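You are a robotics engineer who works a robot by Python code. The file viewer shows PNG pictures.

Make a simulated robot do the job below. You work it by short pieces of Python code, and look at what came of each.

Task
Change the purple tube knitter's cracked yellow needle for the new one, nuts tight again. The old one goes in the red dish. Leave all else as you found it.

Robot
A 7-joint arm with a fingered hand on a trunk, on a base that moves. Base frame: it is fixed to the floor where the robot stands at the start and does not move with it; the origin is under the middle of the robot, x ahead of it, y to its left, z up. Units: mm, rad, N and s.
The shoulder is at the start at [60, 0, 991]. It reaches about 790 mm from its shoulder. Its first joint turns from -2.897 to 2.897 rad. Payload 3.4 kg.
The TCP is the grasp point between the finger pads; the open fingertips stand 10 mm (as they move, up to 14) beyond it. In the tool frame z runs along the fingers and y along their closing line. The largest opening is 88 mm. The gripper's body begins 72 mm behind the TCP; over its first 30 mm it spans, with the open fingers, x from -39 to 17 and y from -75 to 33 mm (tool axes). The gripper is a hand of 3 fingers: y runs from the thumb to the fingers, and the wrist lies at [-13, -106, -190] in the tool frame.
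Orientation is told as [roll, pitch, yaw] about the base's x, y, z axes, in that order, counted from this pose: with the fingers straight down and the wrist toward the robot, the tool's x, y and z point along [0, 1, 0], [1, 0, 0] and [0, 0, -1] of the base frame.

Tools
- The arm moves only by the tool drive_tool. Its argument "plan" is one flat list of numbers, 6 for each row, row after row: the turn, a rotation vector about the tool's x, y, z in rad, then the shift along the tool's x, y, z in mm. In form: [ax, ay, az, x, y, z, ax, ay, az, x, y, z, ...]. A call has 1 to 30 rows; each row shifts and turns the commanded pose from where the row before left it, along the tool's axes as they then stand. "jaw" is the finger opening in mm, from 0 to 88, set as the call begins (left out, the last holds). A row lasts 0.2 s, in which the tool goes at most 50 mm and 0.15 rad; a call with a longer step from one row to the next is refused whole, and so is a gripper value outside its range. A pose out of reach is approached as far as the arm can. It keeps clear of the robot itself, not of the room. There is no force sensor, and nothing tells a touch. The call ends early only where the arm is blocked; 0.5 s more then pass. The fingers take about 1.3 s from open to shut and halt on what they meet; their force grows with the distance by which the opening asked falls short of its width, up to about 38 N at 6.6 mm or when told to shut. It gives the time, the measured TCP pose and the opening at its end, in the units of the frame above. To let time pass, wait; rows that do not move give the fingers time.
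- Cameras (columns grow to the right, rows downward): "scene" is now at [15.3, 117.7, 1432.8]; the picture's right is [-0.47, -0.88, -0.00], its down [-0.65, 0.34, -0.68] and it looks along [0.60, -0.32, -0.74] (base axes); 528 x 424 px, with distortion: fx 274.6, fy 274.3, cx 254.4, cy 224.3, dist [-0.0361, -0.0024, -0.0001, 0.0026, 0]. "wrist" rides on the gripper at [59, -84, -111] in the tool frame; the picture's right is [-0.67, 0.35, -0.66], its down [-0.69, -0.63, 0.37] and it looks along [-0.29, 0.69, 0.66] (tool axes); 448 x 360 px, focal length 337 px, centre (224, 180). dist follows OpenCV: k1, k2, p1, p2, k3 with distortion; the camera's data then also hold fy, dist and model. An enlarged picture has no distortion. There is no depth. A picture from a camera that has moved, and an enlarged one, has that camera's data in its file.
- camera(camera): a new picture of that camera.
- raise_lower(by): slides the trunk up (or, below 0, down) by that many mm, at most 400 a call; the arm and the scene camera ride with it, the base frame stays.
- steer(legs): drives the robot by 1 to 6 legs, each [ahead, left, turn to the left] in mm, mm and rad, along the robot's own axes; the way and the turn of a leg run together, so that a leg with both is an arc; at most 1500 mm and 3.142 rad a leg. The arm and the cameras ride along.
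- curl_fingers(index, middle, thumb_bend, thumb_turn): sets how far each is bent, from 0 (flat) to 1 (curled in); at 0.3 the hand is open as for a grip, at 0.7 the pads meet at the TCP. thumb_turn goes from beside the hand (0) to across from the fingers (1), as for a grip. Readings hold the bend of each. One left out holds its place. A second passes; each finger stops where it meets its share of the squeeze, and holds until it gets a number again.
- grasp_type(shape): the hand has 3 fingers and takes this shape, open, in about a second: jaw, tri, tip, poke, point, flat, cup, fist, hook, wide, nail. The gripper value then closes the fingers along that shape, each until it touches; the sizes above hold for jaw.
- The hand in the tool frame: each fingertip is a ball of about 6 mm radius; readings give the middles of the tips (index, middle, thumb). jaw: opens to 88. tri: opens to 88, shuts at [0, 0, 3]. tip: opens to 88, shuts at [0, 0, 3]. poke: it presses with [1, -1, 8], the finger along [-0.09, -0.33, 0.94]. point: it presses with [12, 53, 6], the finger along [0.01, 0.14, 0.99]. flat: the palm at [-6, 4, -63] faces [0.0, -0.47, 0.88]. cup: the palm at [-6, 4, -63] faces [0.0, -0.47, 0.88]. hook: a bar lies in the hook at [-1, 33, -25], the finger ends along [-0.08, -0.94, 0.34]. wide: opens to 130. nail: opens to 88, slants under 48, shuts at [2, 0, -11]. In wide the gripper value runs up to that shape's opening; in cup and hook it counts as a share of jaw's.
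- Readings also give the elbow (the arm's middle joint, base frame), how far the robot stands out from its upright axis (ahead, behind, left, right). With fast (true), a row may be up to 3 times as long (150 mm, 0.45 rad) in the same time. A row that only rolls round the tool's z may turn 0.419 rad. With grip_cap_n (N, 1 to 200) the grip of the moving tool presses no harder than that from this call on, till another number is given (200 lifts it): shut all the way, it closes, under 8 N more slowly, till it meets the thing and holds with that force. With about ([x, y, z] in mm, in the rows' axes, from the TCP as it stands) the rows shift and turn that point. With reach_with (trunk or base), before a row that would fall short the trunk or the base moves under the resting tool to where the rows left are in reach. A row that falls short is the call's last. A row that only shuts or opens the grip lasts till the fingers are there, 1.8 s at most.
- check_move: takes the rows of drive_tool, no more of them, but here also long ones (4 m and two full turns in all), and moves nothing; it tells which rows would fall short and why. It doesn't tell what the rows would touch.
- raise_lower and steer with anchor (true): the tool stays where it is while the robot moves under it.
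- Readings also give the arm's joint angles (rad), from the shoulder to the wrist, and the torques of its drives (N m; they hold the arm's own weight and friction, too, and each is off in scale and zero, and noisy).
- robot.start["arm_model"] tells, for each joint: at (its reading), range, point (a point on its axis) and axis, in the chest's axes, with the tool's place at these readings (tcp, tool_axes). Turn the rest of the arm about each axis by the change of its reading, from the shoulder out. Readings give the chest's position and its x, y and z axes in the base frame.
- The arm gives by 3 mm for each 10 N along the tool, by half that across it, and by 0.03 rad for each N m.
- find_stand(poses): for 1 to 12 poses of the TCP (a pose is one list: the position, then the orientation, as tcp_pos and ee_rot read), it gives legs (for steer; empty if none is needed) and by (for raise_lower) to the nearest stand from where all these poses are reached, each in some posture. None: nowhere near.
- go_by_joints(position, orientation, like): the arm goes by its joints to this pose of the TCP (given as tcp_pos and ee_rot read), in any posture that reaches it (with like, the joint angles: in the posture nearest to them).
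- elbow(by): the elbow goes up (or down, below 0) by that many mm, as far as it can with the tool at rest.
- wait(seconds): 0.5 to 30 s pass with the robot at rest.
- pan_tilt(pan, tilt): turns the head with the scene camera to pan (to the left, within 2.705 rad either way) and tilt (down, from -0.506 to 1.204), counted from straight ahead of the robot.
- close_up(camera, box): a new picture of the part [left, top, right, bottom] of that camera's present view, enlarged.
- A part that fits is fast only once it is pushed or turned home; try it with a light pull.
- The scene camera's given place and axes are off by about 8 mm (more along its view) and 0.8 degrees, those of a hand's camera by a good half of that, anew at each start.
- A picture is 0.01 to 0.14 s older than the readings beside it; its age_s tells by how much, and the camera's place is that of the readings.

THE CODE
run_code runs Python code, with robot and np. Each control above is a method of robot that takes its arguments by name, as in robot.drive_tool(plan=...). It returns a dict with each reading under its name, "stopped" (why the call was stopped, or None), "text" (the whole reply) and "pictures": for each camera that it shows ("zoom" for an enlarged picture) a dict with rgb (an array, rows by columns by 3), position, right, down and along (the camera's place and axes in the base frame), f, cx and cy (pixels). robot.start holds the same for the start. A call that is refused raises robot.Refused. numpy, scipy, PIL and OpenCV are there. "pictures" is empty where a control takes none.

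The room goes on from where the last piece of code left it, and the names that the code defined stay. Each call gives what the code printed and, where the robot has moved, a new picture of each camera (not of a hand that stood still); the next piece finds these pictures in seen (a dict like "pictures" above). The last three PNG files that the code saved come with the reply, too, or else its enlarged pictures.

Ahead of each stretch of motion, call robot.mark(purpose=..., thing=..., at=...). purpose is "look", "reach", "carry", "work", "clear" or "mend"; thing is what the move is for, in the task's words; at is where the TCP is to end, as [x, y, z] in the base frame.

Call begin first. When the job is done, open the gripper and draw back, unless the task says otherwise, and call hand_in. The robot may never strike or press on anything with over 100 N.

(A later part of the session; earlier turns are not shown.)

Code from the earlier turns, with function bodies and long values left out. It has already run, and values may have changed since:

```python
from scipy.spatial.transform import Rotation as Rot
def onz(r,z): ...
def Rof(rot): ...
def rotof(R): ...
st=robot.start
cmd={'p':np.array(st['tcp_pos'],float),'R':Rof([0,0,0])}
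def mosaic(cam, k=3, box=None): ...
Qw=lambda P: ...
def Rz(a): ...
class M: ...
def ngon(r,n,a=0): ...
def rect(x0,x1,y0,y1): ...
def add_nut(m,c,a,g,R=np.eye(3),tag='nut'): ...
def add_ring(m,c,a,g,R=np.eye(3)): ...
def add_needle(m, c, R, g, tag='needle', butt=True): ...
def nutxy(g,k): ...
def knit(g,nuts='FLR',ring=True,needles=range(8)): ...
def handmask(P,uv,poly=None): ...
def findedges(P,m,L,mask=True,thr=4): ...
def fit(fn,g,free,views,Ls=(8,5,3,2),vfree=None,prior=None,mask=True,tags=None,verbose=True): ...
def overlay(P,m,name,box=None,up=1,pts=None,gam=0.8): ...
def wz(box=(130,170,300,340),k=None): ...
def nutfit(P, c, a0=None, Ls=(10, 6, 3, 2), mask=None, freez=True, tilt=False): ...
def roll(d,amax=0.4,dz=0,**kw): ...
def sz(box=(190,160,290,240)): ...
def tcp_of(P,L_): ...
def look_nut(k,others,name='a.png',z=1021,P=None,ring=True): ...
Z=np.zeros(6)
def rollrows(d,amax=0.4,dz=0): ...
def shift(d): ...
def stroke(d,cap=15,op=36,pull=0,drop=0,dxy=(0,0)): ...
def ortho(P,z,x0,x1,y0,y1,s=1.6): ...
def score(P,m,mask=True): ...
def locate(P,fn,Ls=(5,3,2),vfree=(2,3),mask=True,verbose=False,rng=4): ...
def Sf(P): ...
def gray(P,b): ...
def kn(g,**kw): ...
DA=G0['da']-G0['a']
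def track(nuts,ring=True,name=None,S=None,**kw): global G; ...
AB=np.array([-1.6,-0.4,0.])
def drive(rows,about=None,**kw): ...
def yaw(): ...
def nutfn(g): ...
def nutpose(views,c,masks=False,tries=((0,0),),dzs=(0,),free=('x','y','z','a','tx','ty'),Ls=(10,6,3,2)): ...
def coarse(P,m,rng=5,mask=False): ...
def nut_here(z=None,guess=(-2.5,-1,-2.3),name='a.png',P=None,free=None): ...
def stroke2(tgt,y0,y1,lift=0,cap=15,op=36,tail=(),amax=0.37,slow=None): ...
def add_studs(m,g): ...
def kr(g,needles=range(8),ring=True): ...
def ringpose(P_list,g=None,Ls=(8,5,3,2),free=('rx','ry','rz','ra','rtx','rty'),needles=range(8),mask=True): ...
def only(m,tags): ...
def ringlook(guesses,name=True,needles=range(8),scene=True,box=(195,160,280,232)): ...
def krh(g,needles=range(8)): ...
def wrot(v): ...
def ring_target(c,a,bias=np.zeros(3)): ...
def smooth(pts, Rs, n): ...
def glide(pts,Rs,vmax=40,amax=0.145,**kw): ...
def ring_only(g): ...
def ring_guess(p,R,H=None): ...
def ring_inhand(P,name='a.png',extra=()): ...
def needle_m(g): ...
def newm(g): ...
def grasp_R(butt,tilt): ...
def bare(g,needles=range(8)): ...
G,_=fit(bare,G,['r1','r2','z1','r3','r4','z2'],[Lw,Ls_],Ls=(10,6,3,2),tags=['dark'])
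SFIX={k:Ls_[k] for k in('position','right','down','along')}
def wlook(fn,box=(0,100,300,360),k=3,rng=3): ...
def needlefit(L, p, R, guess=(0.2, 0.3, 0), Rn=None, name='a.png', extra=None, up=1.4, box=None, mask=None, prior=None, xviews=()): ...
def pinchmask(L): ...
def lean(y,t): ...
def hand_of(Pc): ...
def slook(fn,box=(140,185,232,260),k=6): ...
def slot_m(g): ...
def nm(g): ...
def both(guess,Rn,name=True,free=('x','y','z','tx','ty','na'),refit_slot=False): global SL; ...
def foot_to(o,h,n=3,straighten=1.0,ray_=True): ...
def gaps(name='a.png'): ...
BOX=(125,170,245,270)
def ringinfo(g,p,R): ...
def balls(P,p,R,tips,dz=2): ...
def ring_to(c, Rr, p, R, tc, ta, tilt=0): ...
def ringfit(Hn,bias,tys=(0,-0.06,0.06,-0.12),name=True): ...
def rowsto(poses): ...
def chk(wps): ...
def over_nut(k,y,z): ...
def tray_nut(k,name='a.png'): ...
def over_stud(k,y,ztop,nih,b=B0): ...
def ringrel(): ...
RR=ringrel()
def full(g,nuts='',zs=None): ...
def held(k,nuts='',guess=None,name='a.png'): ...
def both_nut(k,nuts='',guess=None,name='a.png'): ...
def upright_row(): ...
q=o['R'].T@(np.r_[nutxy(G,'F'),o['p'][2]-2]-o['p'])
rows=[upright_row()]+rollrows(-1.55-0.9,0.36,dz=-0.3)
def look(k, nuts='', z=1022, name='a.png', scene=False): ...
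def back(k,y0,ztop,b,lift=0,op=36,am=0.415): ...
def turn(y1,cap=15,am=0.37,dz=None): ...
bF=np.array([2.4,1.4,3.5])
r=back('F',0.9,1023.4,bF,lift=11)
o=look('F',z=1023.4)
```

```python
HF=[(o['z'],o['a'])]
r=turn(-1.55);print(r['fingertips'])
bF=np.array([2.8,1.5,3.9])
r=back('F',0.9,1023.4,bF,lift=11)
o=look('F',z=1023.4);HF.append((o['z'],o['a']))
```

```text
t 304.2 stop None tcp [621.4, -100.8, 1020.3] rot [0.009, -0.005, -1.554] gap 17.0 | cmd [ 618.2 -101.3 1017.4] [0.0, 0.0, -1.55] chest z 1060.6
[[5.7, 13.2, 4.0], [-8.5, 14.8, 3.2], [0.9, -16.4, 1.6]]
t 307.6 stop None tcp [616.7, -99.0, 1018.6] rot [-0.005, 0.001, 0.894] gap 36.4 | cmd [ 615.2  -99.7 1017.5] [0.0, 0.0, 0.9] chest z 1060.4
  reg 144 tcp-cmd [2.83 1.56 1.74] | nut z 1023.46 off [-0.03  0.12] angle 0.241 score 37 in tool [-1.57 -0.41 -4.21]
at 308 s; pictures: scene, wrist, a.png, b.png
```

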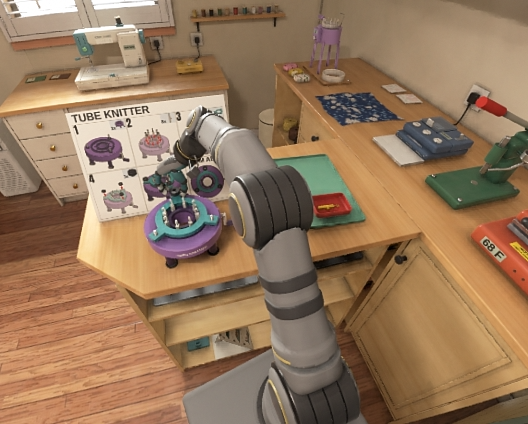

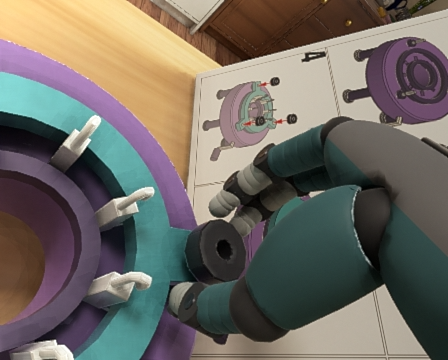

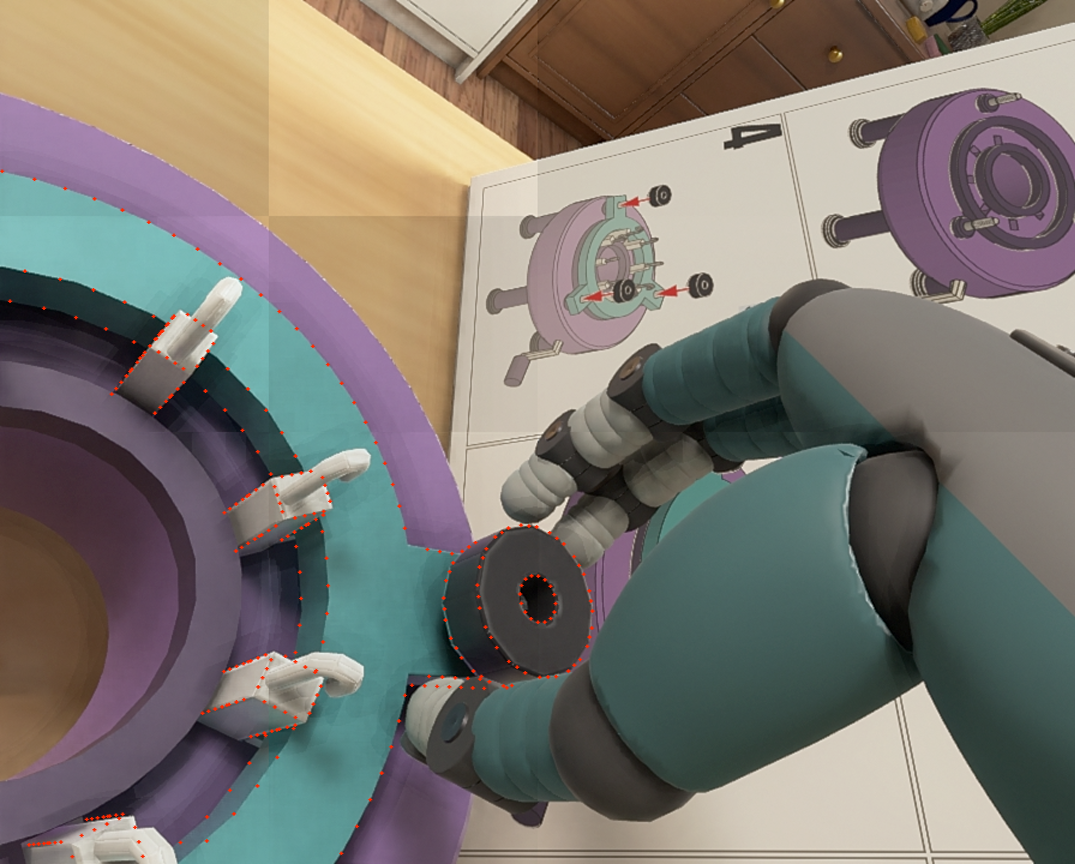

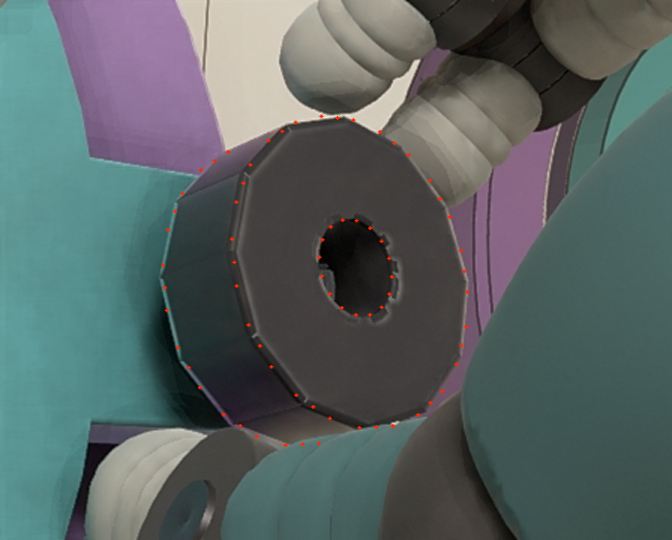

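```python
def nutd(g):
    m=M();m.prism(ngon(G['nr'],12,g['a']),-G['nh'],0,np.eye(3),np.array([g['x'],g['y'],g['z']]),'nut',vert=True,n=7);m.circle(4.2,0,np.eye(3),np.array([g['x'],g['y'],g['z']]),n=16);return m
def look(k,nuts='',z=1022,name='a.png'):
    P=mosaic('wrist',2)
    def fn():
        m=full(G,nuts);m.S+=nutfn(dict(zip('xyz',np.r_[nutxy(G,k),z]),a=0,tx=0,ty=0)).S;return m
    Lw=locate(P,fn,Ls=(8,5,3,2),rng=3);p,R=hand_of(Lw)
    Zw=wz((160,195,280,305));Zw.update({q:Lw[q] for q in SFIX});s=nutxy(G,k);best=None
    g0=dict(x=s[0],y=s[1],z=z,a=0,tx=0,ty=0);d=coarse(Zw,nutfn(g0),rng=2.4);c=onz((Zw['position'],np.r_[s,z]+d-Zw['position']),z)
    for a in np.arange(6)*np.pi/36:
        g,_=fit(nutd,dict(x=c[0],y=c[1],z=z,a=a),['x','y','a'],[Zw],Ls=(8,5,3,2),mask=False,verbose=False);sc=score(Zw,nutd(g),False)
        if best is None or sc>best[0]: best=(sc,g)
    g=best[1];c=np.array([g['x'],g['y'],g['z']]);o_=Lw['position'];d=c-o_;t=np.dot(s-o_[:2],d[:2])/np.dot(d[:2],d[:2]);c2=o_+t*d
    pc=hand_of(Qw(P))[0]
    print('  reg',round(score(Lw,fn())),'tcp-cmd',p-cmd['p'],'reg-raw',(p-pc).round(1),'| nut z',round(c2[2],2),'off',(c2[:2]-s).round(2),'angle',round(g['a']%(np.pi/6),3),'score',round(best[0]),'in tool',R.T@(c2-p))
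    if name:
        m=fn();n_=nutd(g);m.E+=n_.E;m.tag+=n_.tag;overlay(Lw,m,name,up=1.2);overlay(Zw,n_,'b.png',up=1.5)
    return dict(z=c2[2],a=g['a']%(np.pi/6),p=p,R=R,bias=p-cmd['p'],Lw=Lw,Zw=Zw,it=R.T@(c2-p))
o=look('F',z=1023.4,name=None)
bF=np.array([2.8,1.5,3.0])
for i in range(5):
    r=turn(-1.55)
    if r['stopped']: break
    zt=o['z']-0.47
    r=back('F',0.9,zt,bF,lift=11)
    if r['stopped']: break
    o=look('F',z=zt,name='a.png');HF.append((o['z'],o['a']))
    if abs(o['z']-zt)>0.4 or np.linalg.norm(o['it'][:2]-AB[:2])>2.2: print('check');break
```

```text
reg 143 tcp-cmd [2.83 1.56 1.73] reg-raw [-0.3  2.8 -0.5] | nut z 1023.35 off [-0.03  0.11] angle 0.392 score 95 in tool [-1.57 -0.41 -4.1 ]
t 310.9 stop None tcp [620.8, -100.3, 1018.9] rot [0.005, -0.004, -1.557] gap 19.0 | cmd [ 617.8 -101.4 1017. ] [0.0, 0.0, -1.55] chest z 1061.1
t 314.5 stop None tcp [616.3, -97.9, 1021.2] rot [-0.007, 0.003, 0.899] gap 34.3 | cmd [ 615.2  -99.7 1017.9] [0.0, 0.0, 0.9] chest z 1060.4
  reg 138 tcp-cmd [2.3  3.36 3.27] reg-raw [ 2.2  4.  -0.7] | nut z 1022.79 off [-0.04  0.18] angle 0.09 score 76 in tool [-3.   -1.46 -1.61]
t 317.3 stop None tcp [621.3, -101.3, 1019.9] rot [0.007, -0.008, -1.556] gap 19.0 | cmd [ 617.8 -101.4 1017.4] [0.0, 0.0, -1.55] chest z 1059.6
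t 320.6 stop None tcp [616.3, -99.2, 1018.5] rot [-0.004, 0.006, 0.897] gap 35.7 | cmd [ 615.2  -99.7 1017.3] [0.0, 0.0, 0.9] chest z 1059.1
  reg 137 tcp-cmd [2.22 3.47 1.9 ] reg-raw [1.5 2.6 0.4] | nut z 1022.26 off [-0.05  0.2 ] angle 0.26 score 70 in tool [-3.13 -1.49 -3.01]
t 323.3 stop None tcp [621.3, -101.3, 1018.6] rot [0.01, -0.011, -1.55] gap 18.8 | cmd [ 617.8 -101.4 1016.8] [0.0, 0.0, -1.55] chest z 1061.1
t 326.6 stop None tcp [615.8, -99.5, 1018.4] rot [-0.006, 0.005, 0.9] gap 35.9 | cmd [ 615.2  -99.7 1016.8] [0.0, 0.0, 0.9] chest z 1059.5
  reg 139 tcp-cmd [2.47 3.53 2.64] reg-raw [ 1.   3.1 -1.3] | nut z 1021.83 off [-0.05  0.2 ] angle 0.126 score 81 in tool [-2.95 -1.71 -2.36]
t 329.6 stop None tcp [621.9, -102.6, 1017.6] rot [0.005, -0.003, -1.552] gap 20.1 | cmd [ 617.8 -101.4 1016.3] [0.0, 0.0, -1.55] chest z 1061.0
t 332.9 stop None tcp [615.1, -99.2, 1018.1] rot [-0.008, 0.005, 0.897] gap 36.2 | cmd [ 615.2  -99.7 1016.4] [0.0, 0.0, 0.9] chest z 1060.4
  reg 143 tcp-cmd [2.58 3.06 2.27] reg-raw [ 2.1  3.  -0.6] | nut z 1021.29 off [-0.02  0.07] angle 0.41 score 75 in tool [-2.69 -1.47 -2.64]
t 335.8 stop None tcp [620.1, -101.2, 1018.2] rot [0.004, -0.011, -1.55] gap 18.3 | cmd [ 617.8 -101.4 1015.9] [0.0, 0.0, -1.55] chest z 1060.4
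t 339.2 stop None tcp [615.5, -98.4, 1018.7] rot [-0.007, 0.001, 0.901] gap 36.3 | cmd [ 615.2  -99.7 1015.8] [0.0, 0.0, 0.9] chest z 1060.5
  reg 140 tcp-cmd [2.65 3.53 2.01] reg-raw [0.7 3.5 1. ] | nut z 1020.8 off [-0.02  0.08] angle 0.092 score 76 in tool [-2.91 -1.9  -2.94]
at 339 s; pictures: scene, wrist, a.png, b.png
```

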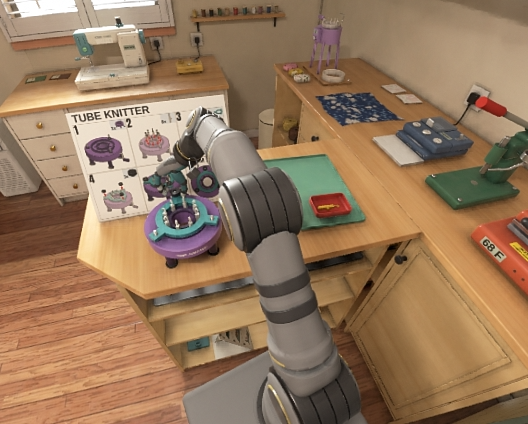

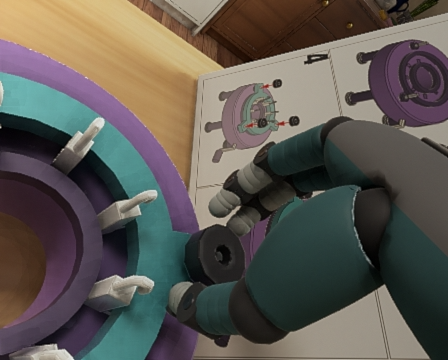

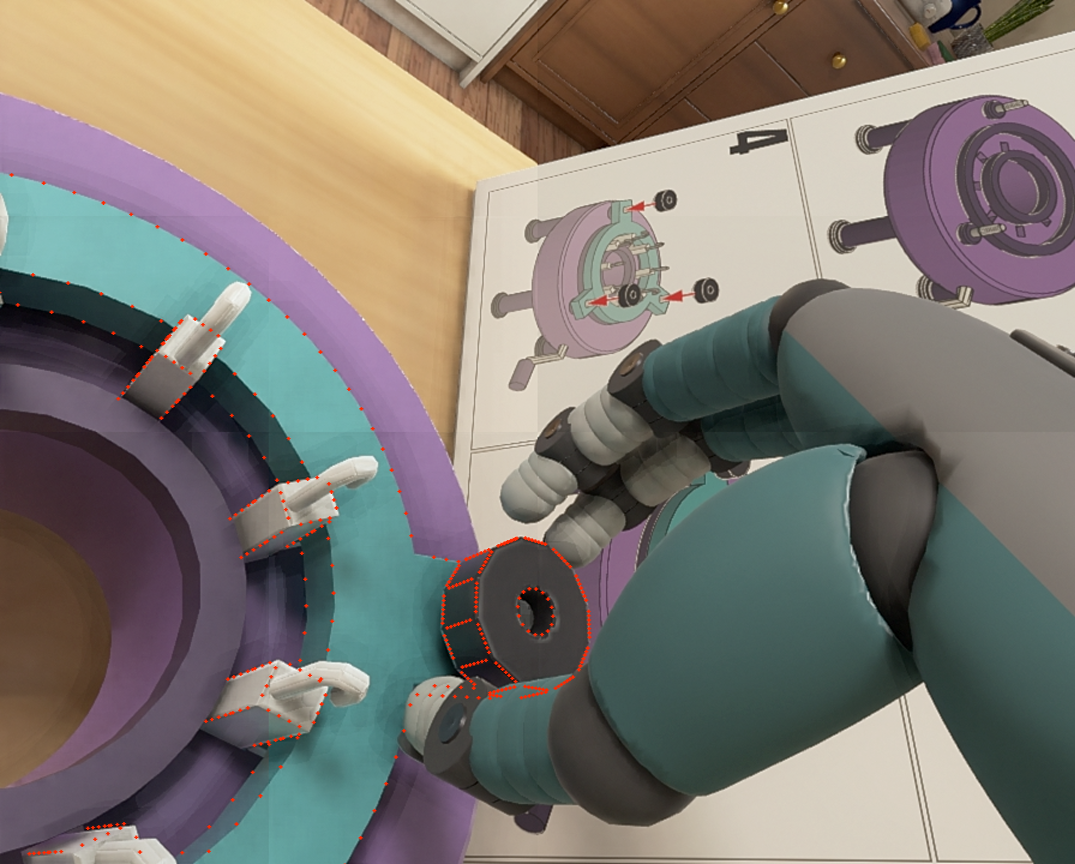

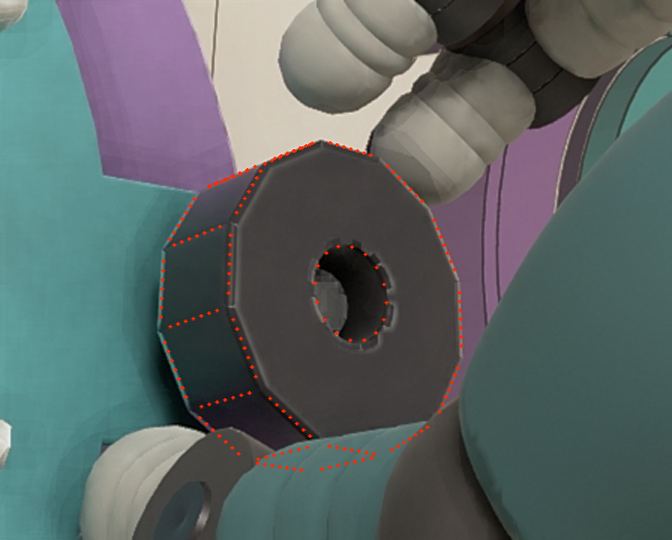

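```python
def track2(nuts='',zs=None,name=None,upd=True):
    global G
    S=Sf(mosaic('scene',5,(135,180,238,262)));fn=lambda g:full(g,nuts,zs)
    g,_=fit(fn,G,['cx','cy','a'],[S],Ls=(8,6,4,3,2),verbose=False,tags=['ring','needle','stud']);g['da']=g['a']+DA
    sc=score(S,fn(g));print(' knitter',round(g['cx'],2),round(g['cy'],2),round(g['a'],4),'score',round(sc),'moved',round(g['cx']-G['cx'],2),round(g['cy']-G['cy'],2),round(g['a']-G['a'],4))
    if upd and sc>150: G=g
    if name: overlay(S,fn(g),name,up=2)
    return g
G_before=dict(G);g=track2('F',dict(F=1020.8),'c.png',upd=False)
print(nutxy(g,'F')-nutxy(G,'F'))
```

```text
knitter 540.88 -91.93 -0.1143 score 471 moved -0.19 -0.65 -0.0093
[-0.27 -1.38]
at 339 s; pictures: c.png
```

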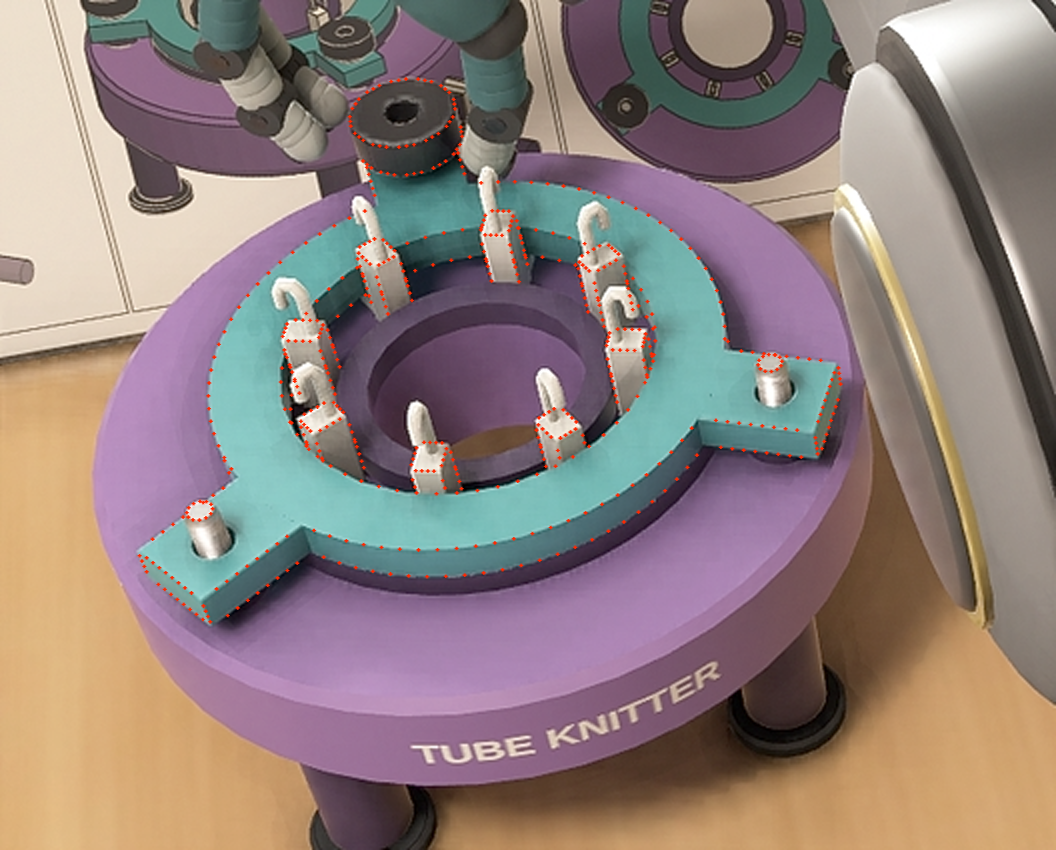

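```python
G=g;bF=np.array([2.5,1.9,2.4])
o=look('F',z=1020.8,name=None);aprev=o['a']
r=turn(-1.55);print(r['fingertips'])
o1=look('F',z=1020.3,name='c.png')
print('expected angle if free',(aprev-2.40)%(np.pi/6))
```

```text
reg 142 tcp-cmd [2.42 2.16 2.  ] reg-raw [0.4 2.2 1. ] | nut z 1020.82 off [-0.01  0.06] angle 0.076 score 77 in tool [-2.92 -1.91 -2.96]
t 342.1 stop None tcp [621.5, -102.1, 1017.7] rot [0.007, -0.007, -1.545] gap 18.6 | cmd [ 617.8 -101.4 1015.3] [0.0, 0.0, -1.55] chest z 1061.0
[[6.4, 13.7, 3.0], [-9.5, 15.6, 3.8], [1.6, -16.9, 1.7]]
  reg 28 tcp-cmd [5.21 0.84 1.42] reg-raw [1.1 1.1 0.9] | nut z 1018.16 off [ 0.46 -0.32] angle 0.496 score 72 in tool [-3.84  0.55 -1.42]
expected angle if free 0.29422283274325756
at 342 s; pictures: scene, wrist, c.png, b.png
```

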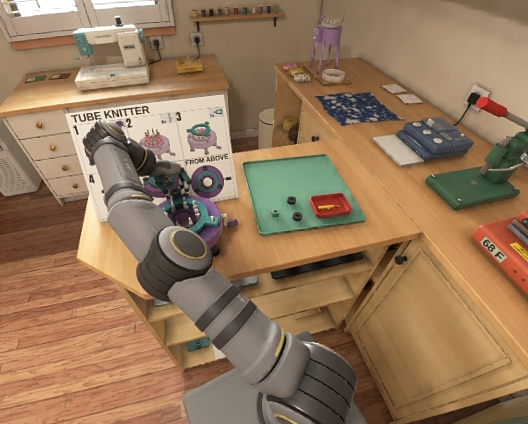

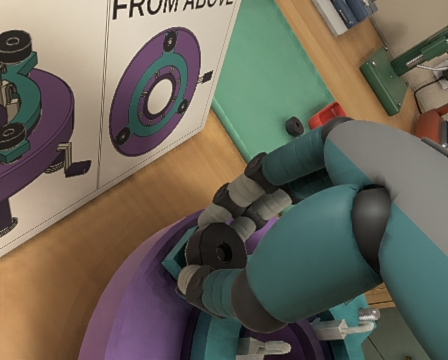

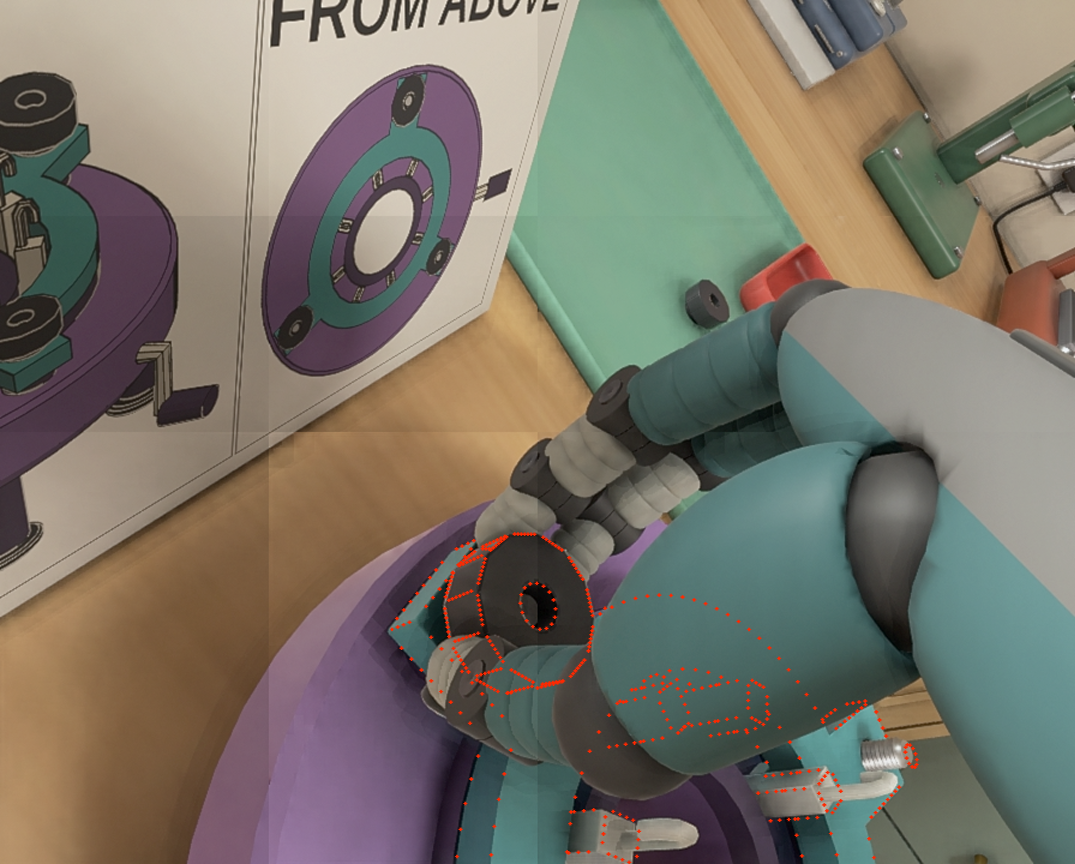

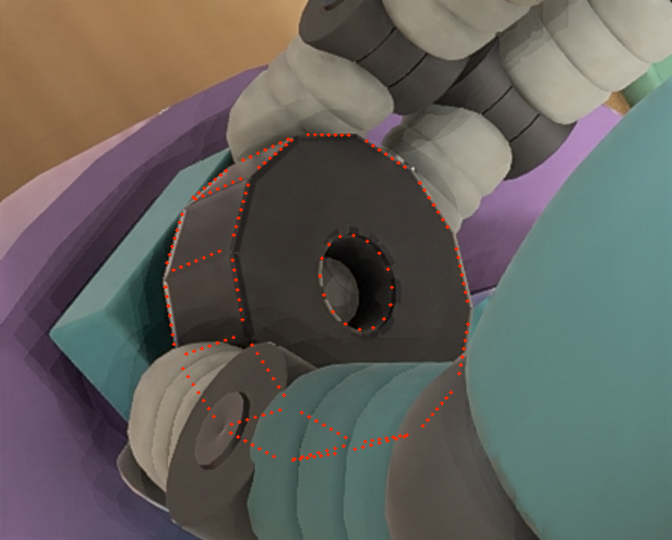

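```python
r=back('F',0.9,1020.3,bF,lift=11)
o=look('F',z=1020.3);HF.append((o['z'],o['a']))
g=track2('F',dict(F=1020.3),None,upd=False)
```

```text
t 345.5 stop None tcp [616.8, -99.9, 1017.1] rot [-0.002, 0.003, 0.901] gap 35.9 | cmd [ 615.3 -101.5 1015.9] [0.0, 0.0, 0.9] chest z 1060.8
  reg 118 tcp-cmd [3.26 2.35 3.1 ] reg-raw [2.5 2.1 1.3] | nut z 1022.03 off [-0.09  0.34] angle 0.491 score 75 in tool [-1.05 -0.99 -3.01]
 knitter 539.16 -92.27 -0.1254 score 403 moved -1.72 -0.33 -0.0112
at 345 s; pictures: scene, wrist, a.png, b.png
```

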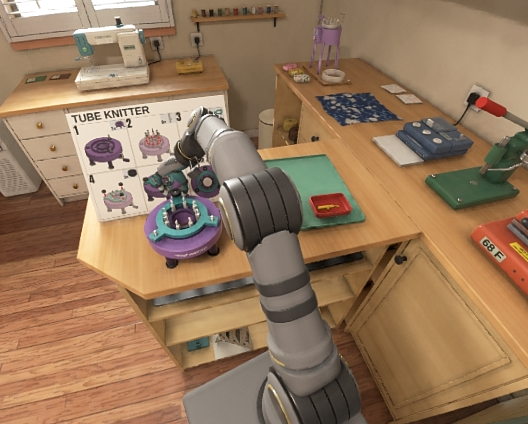

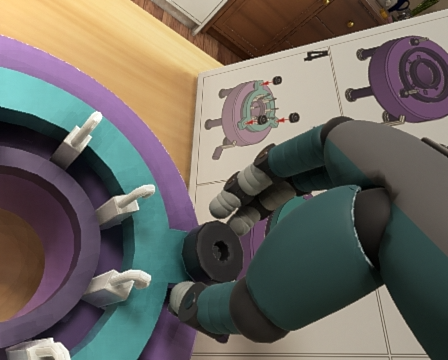

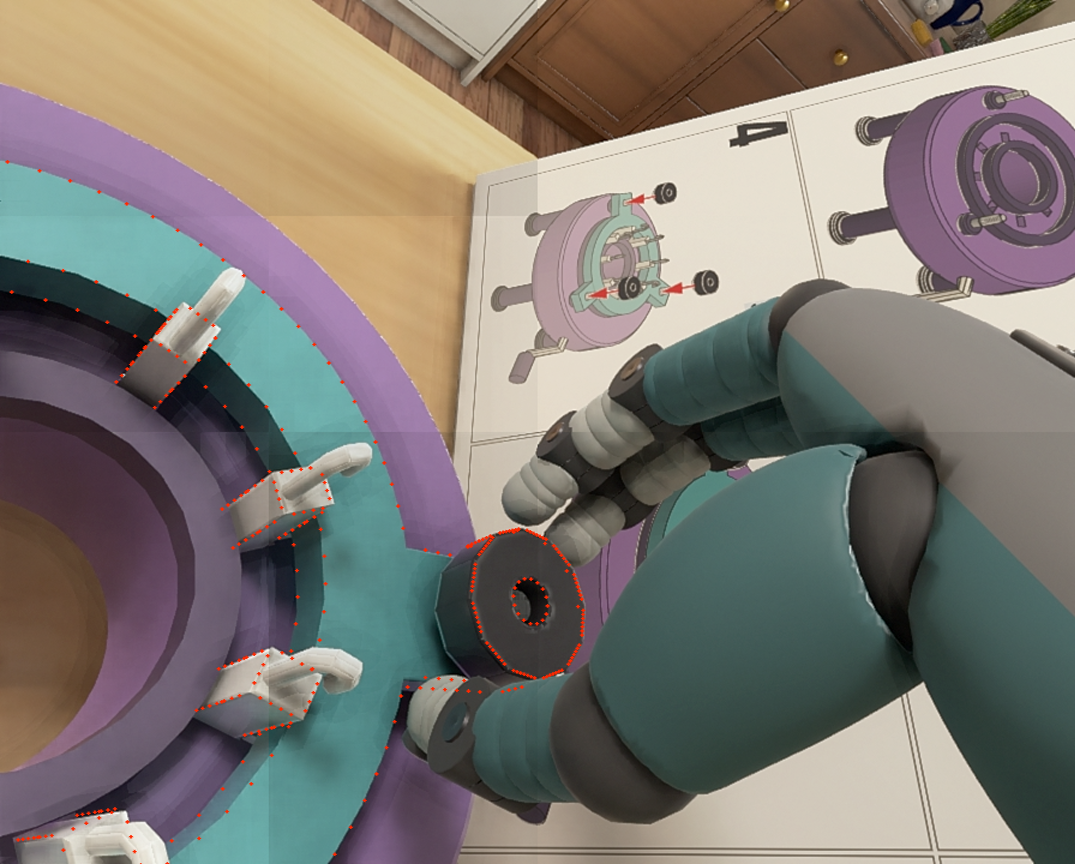

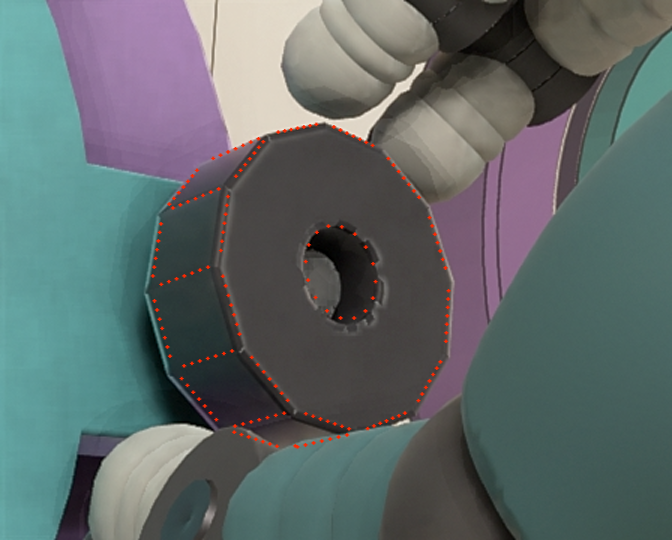

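```python
def track3(nuts='',zs=None,name='c.png',upd=True,tilt=False):
    global G,RR
    S=Sf(mosaic('scene',5,(135,180,238,262)))
    def fn(h):
        m=kr(h)
        for k in nuts: add_nut(m,np.r_[nutxy(h,k),(zs or {}).get(k,1020.2)],h['a'+k],h,tag='nut'+k)
        return m
    best=None
    for dx,dy in ((0,0),(1,0),(-1,0),(0,1),(0,-1)):
        h=dict(G);h.update(rx=G['cx']+RR['dx']+dx,ry=G['cy']+RR['dy']+dy,rz=1005.2,ra=G['a']+RR['da'],rtx=0,rty=0)
        h,_=fit(fn,h,['cx','cy','a','rx','ry','ra']+(['rz','rtx','rty'] if tilt else []),[S],Ls=(10,6,4,3,2),verbose=False,tags=['ring','needle','stud']);sc=score(S,fn(h))
        if best is None or sc>best[0]: best=(sc,h)
    sc,h=best;h['da']=h['a']+DA;rr=dict(dx=h['rx']-h['cx'],dy=h['ry']-h['cy'],da=h['ra']-h['a'])
    print(' knitter',round(h['cx'],2),round(h['cy'],2),round(h['a'],4),'score',round(sc),'moved',round(h['cx']-G['cx'],2),round(h['cy']-G['cy'],2),round(h['a']-G['a'],4),'| ring rel',{k:round(float(v),3) for k,v in rr.items()},{k:round(float(h[k]),3) for k in('rz','rtx','rty')})
    if upd and sc>150: G=h;RR=rr
    if name: overlay(S,fn(h),name,up=2)
    return h
print(RR)
h=track3('F',dict(F=1020.3),upd=False,tilt=True,name=None)
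h=track3('F',dict(F=1020.3))
o=look('F',z=1020.3)
```

```text
{'dx': np.float64(0.511939215999746), 'dy': np.float64(-0.05844890165582228), 'da': np.float64(0.009941809403595292)}
 knitter 539.85 -92.28 -0.1186 score 497 moved -1.04 -0.35 -0.0043 | ring rel {'dx': 0.071, 'dy': -0.221, 'da': -0.002} {'rz': 1004.718, 'rtx': -0.0, 'rty': 0.001}
 knitter 539.84 -92.28 -0.1186 score 492 moved -1.04 -0.34 -0.0043 | ring rel {'dx': -0.342, 'dy': -0.178, 'da': -0.002} {'rz': 1005.2, 'rtx': 0.0, 'rty': 0.0}
  reg 139 tcp-cmd [2.42 1.7  1.63] reg-raw [ 1.7  1.4 -0.2] | nut z 1020.62 off [-0.03  0.1 ] angle 0.481 score 89 in tool [-1.04 -1.35 -3.08]
at 345 s; pictures: c.png, a.png, b.png
```

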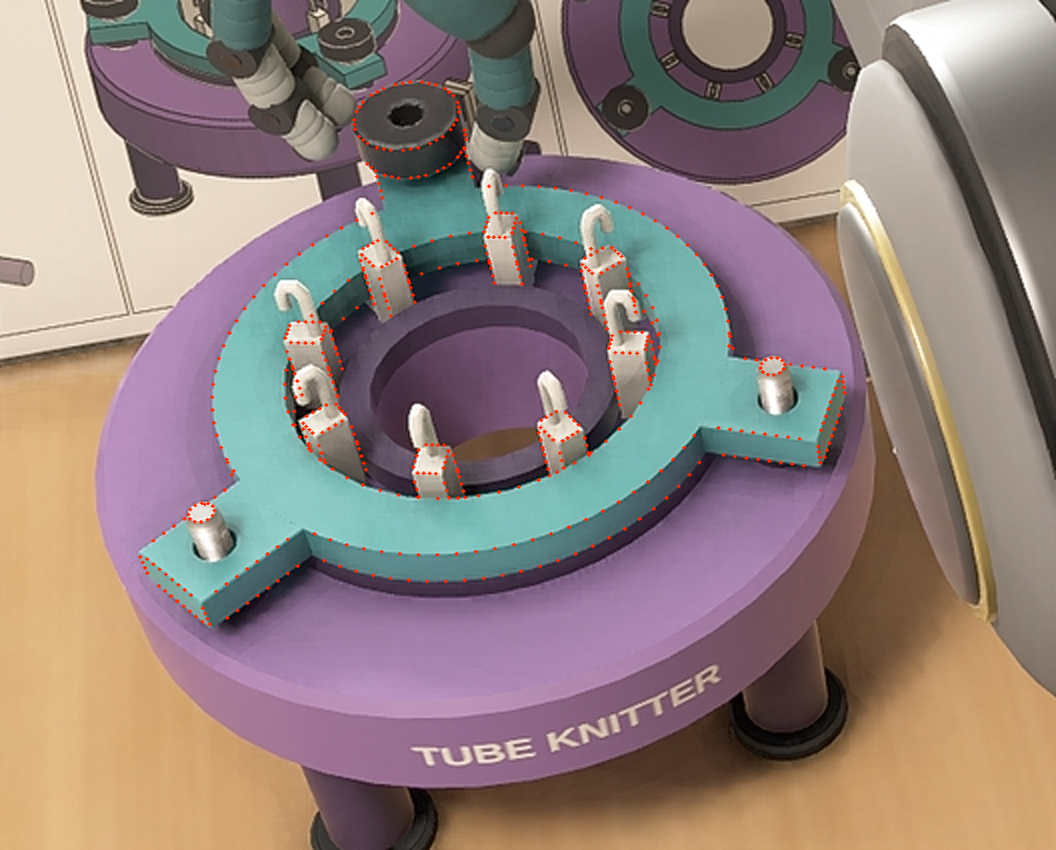

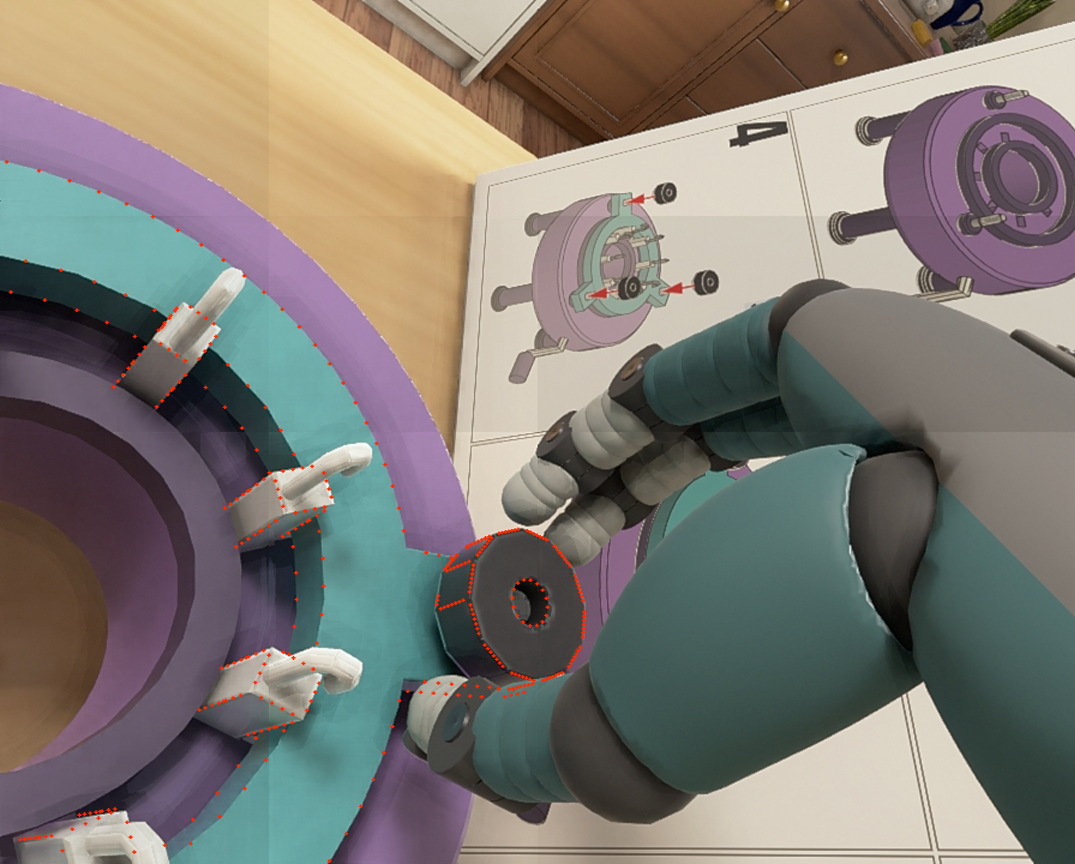

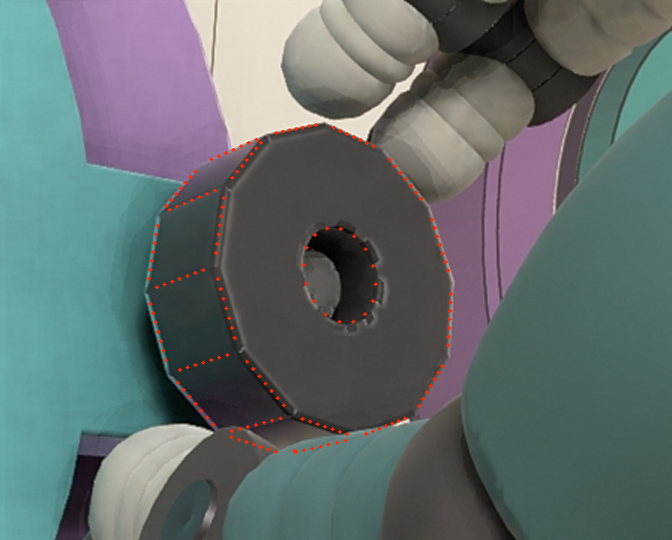

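```python
def nut_rel(k,z=1020.3,name='b.png'):
    # nut's angle in the base frame, from the hand camera alone
    Zw=Qw(wz((160,195,280,305)));p,R=hand_of(Zw);c=p+R@np.array([-2,-1,-2.8]);best=None
    d=coarse(Zw,nutfn(dict(x=c[0],y=c[1],z=c[2],a=0,tx=0,ty=0)),rng=3.6);c=c+d
    for a in np.arange(6)*np.pi/36:
        g,_=fit(nutd,dict(x=c[0],y=c[1],z=c[2],a=a),['x','y','a'],[Zw],Ls=(8,5,3,2),mask=False,verbose=False);sc=score(Zw,nutd(g),False)
        if best is None or sc>best[0]: best=(sc,g)
    g=best[1]
    if name: overlay(Zw,nutd(g),name,up=1.5)
    print('  hand yaw',round(rotof(R)[2],3),'nut angle',round(g['a']%(np.pi/6),3),'score',round(best[0]));return g['a']%(np.pi/6)
a0=nut_rel('F')
r=turn(0.4,cap=200,am=0.17,dz=0);print(r['fingertips'],r['joint torques'])
a1=nut_rel('F');o=look('F',z=1020.3)
h=track3('F',dict(F=1020.3),upd=False,name=None)
```

```text
hand yaw 0.901 nut angle 0.476 score 90
t 347.5 stop None tcp [617.5, -99.9, 1017.3] rot [-0.002, -0.004, 0.405] gap 17.1 | cmd [ 616.  -101.1 1015.9] [-0.0, 0.0, 0.4] chest z 1060.7
[[6.2, 12.8, 2.5], [-9.1, 14.6, 2.6], [0.9, -16.3, 2.5]] [0.19, -10.9, -1.57, -6.41, 0.14, -0.82, 0.0]
  hand yaw 0.404 nut angle 0.016 score 63
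  reg 113 tcp-cmd [1.9  2.13 1.06] reg-raw [0.9 2.  0.7] | nut z 1020.37 off [0.09 0.36] angle 0.022 score 62 in tool [-1.96 -0.97 -3.4 ]
 knitter 540.0 -92.61 -0.1203 score 445 moved 0.16 -0.34 -0.0017 | ring rel {'dx': -0.446, 'dy': -0.05, 'da': -0.001} {'rz': 1005.2, 'rtx': 0.0, 'rty': 0.0}
at 348 s; pictures: scene, wrist, a.png, b.png
```

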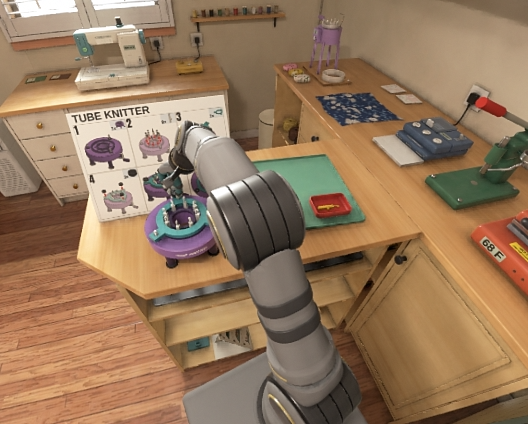

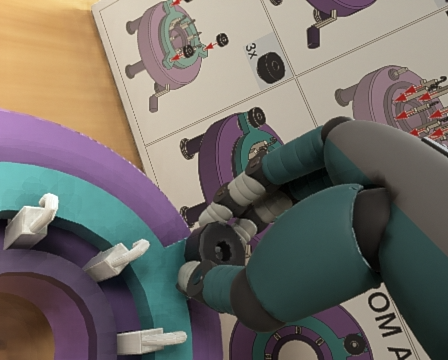

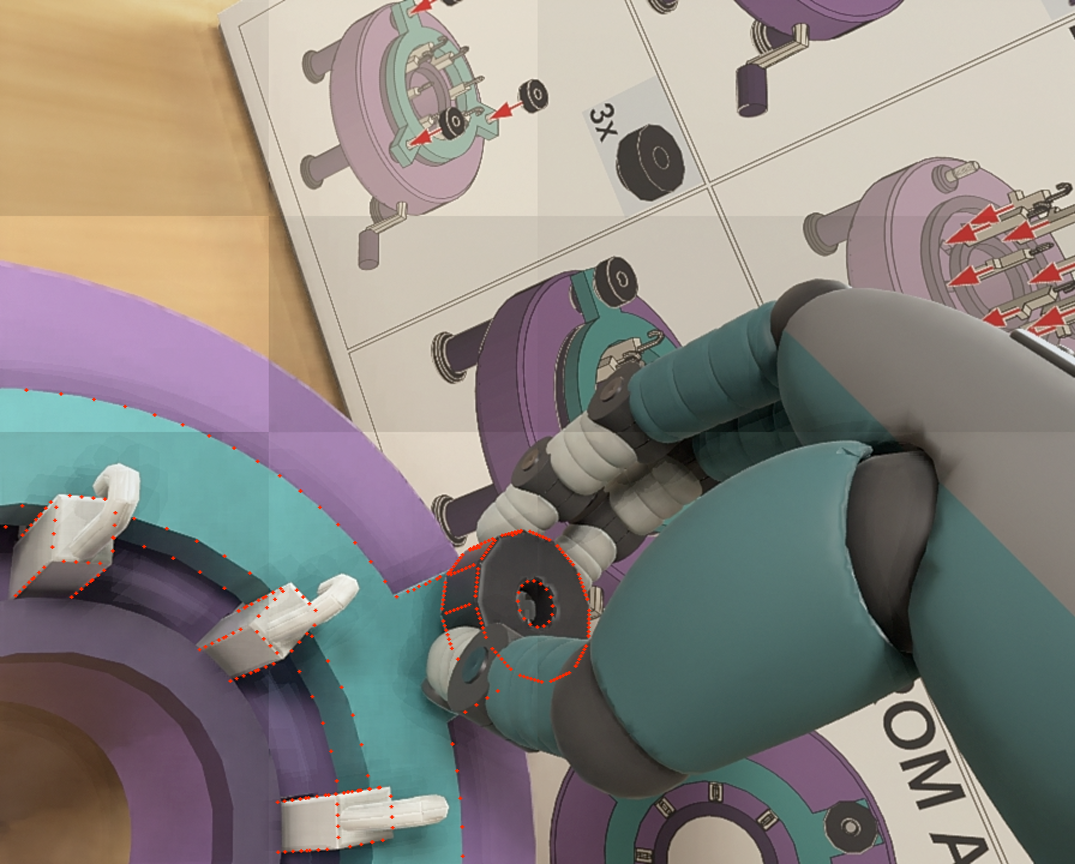

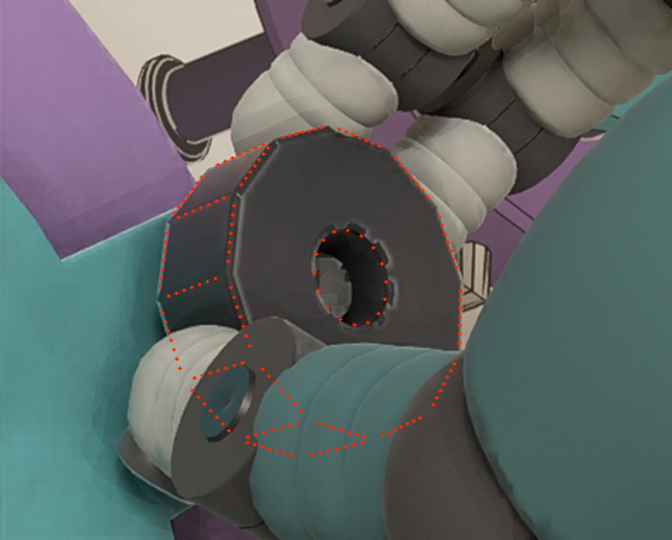

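```python
def wrap(d): return (d+0.42)%(np.pi/6)-0.42
def step_tight(k,dy,a):
    r=drive(rollrows(dy,0.17),about=AB);a1=nut_rel(k);print('  nut turned',round(wrap(a1-a),3),'of',dy,r['fingertips'],'tau7',r['joint torques'][4:]);return a1,wrap(a1-a)
a=a1
for i in range(6):
    a,d=step_tight('F',-0.3,a)
    if d>-0.2 or st['stopped']: break
h=track3('F',dict(F=1020.3),upd=False,name=None)
```

```text
t 348.6 stop None tcp [617.4, -99.0, 1016.2] rot [-0.001, -0.003, 0.104] gap 15.4 | cmd [ 616.5 -101.1 1015.9] [-0.0, 0.0, 0.1] chest z 1060.6
  hand yaw 0.102 nut angle 0.325 score 65
  nut turned -0.215 of -0.3 [[6.0, 12.0, 1.6], [-9.1, 14.6, 2.6], [-0.6, -15.8, 1.4]] tau7 [-0.24, -1.3, 0.07]
t 349.5 stop None tcp [618.6, -99.5, 1016.3] rot [-0.005, -0.01, -0.197] gap 15.2 | cmd [ 617.  -101.3 1015.9] [0.0, 0.0, -0.2] chest z 1060.6
  hand yaw -0.197 nut angle 0.122 score 63
  nut turned -0.203 of -0.3 [[5.7, 11.3, 1.4], [-7.2, 16.3, 2.9], [-4.1, -16.3, 1.3]] tau7 [-0.5, -0.66, 0.06]
t 350.5 stop None tcp [618.9, -100.6, 1016.3] rot [-0.002, -0.008, -0.495] gap 15.3 | cmd [ 617.4 -101.6 1015.9] [0.0, 0.0, -0.5] chest z 1060.0
  hand yaw -0.496 nut angle 0.04 score 66
  nut turned -0.082 of -0.3 [[5.7, 11.3, 1.4], [-5.3, 16.6, 3.0], [-5.7, -14.9, 0.8]] tau7 [-0.48, 0.15, 0.06]
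 knitter 538.34 -93.17 -0.0932 score 178 moved -1.5 -0.89 0.0254 | ring rel {'dx': 1.648, 'dy': -1.231, 'da': -0.058} {'rz': 1005.2, 'rtx': 0.0, 'rty': 0.0}
at 351 s; pictures: scene, wrist, b.png
```

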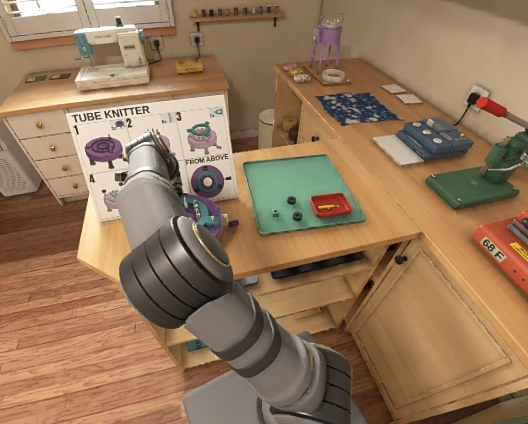

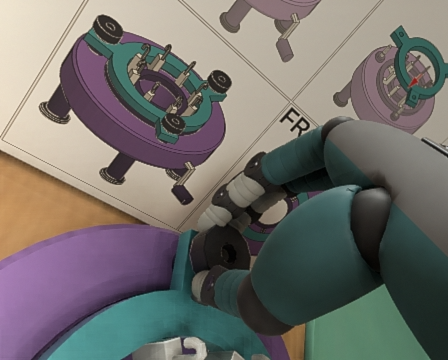

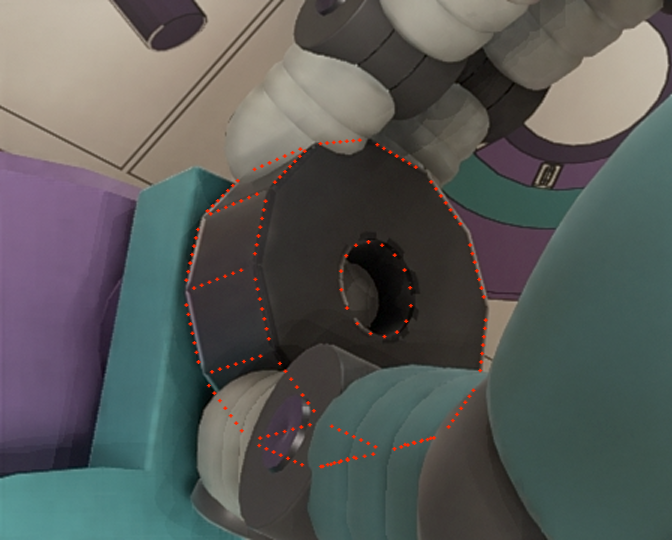

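```python
def kn_wrist(k,nuts='',z=1020.3,name='a.png'):
    # knitter pose from the hand camera alone (camera pose taken from the readings)
    P=Qw(mosaic('wrist',2));best=None
    def fn(h):
        m=full(h,nuts);m.S+=nutfn(dict(zip('xyz',np.r_[nutxy(h,k),z]),a=0,tx=0,ty=0)).S;return m
    s=nutxy(G,k)
    for da in (0,-0.03,-0.06,-0.1):
        for dx,dy in ((0,0),(-2,-2),(0,-2),(-2,0)):
            h=dict(G);h['a']=G['a']+da;d=s+[dx,dy]-nutxy(h,k);h['cx']+=d[0];h['cy']+=d[1]
            h,_=fit(fn,h,['cx','cy','a'],[P],Ls=(12,8,5,3,2),verbose=False);sc=score(P,fn(h))
            if best is None or sc>best[0]: best=(sc,h)
    sc,h=best;print('  knitter by wrist: a',round(h['a'],3),'stud moved',(nutxy(h,k)-s).round(1),'score',round(sc))
    if name: overlay(P,fn(h),name,up=1.2)
    return h
h=kn_wrist('F');print(G['a'])
S=Sf(sz((170,185,250,255)));overlay(S,full(G),'c.png',up=2)
```

```text
knitter by wrist: a -0.146 stud moved [-0.3 -4.6] score 50
-0.11856109502217824
at 351 s; pictures: a.png, c.png
```

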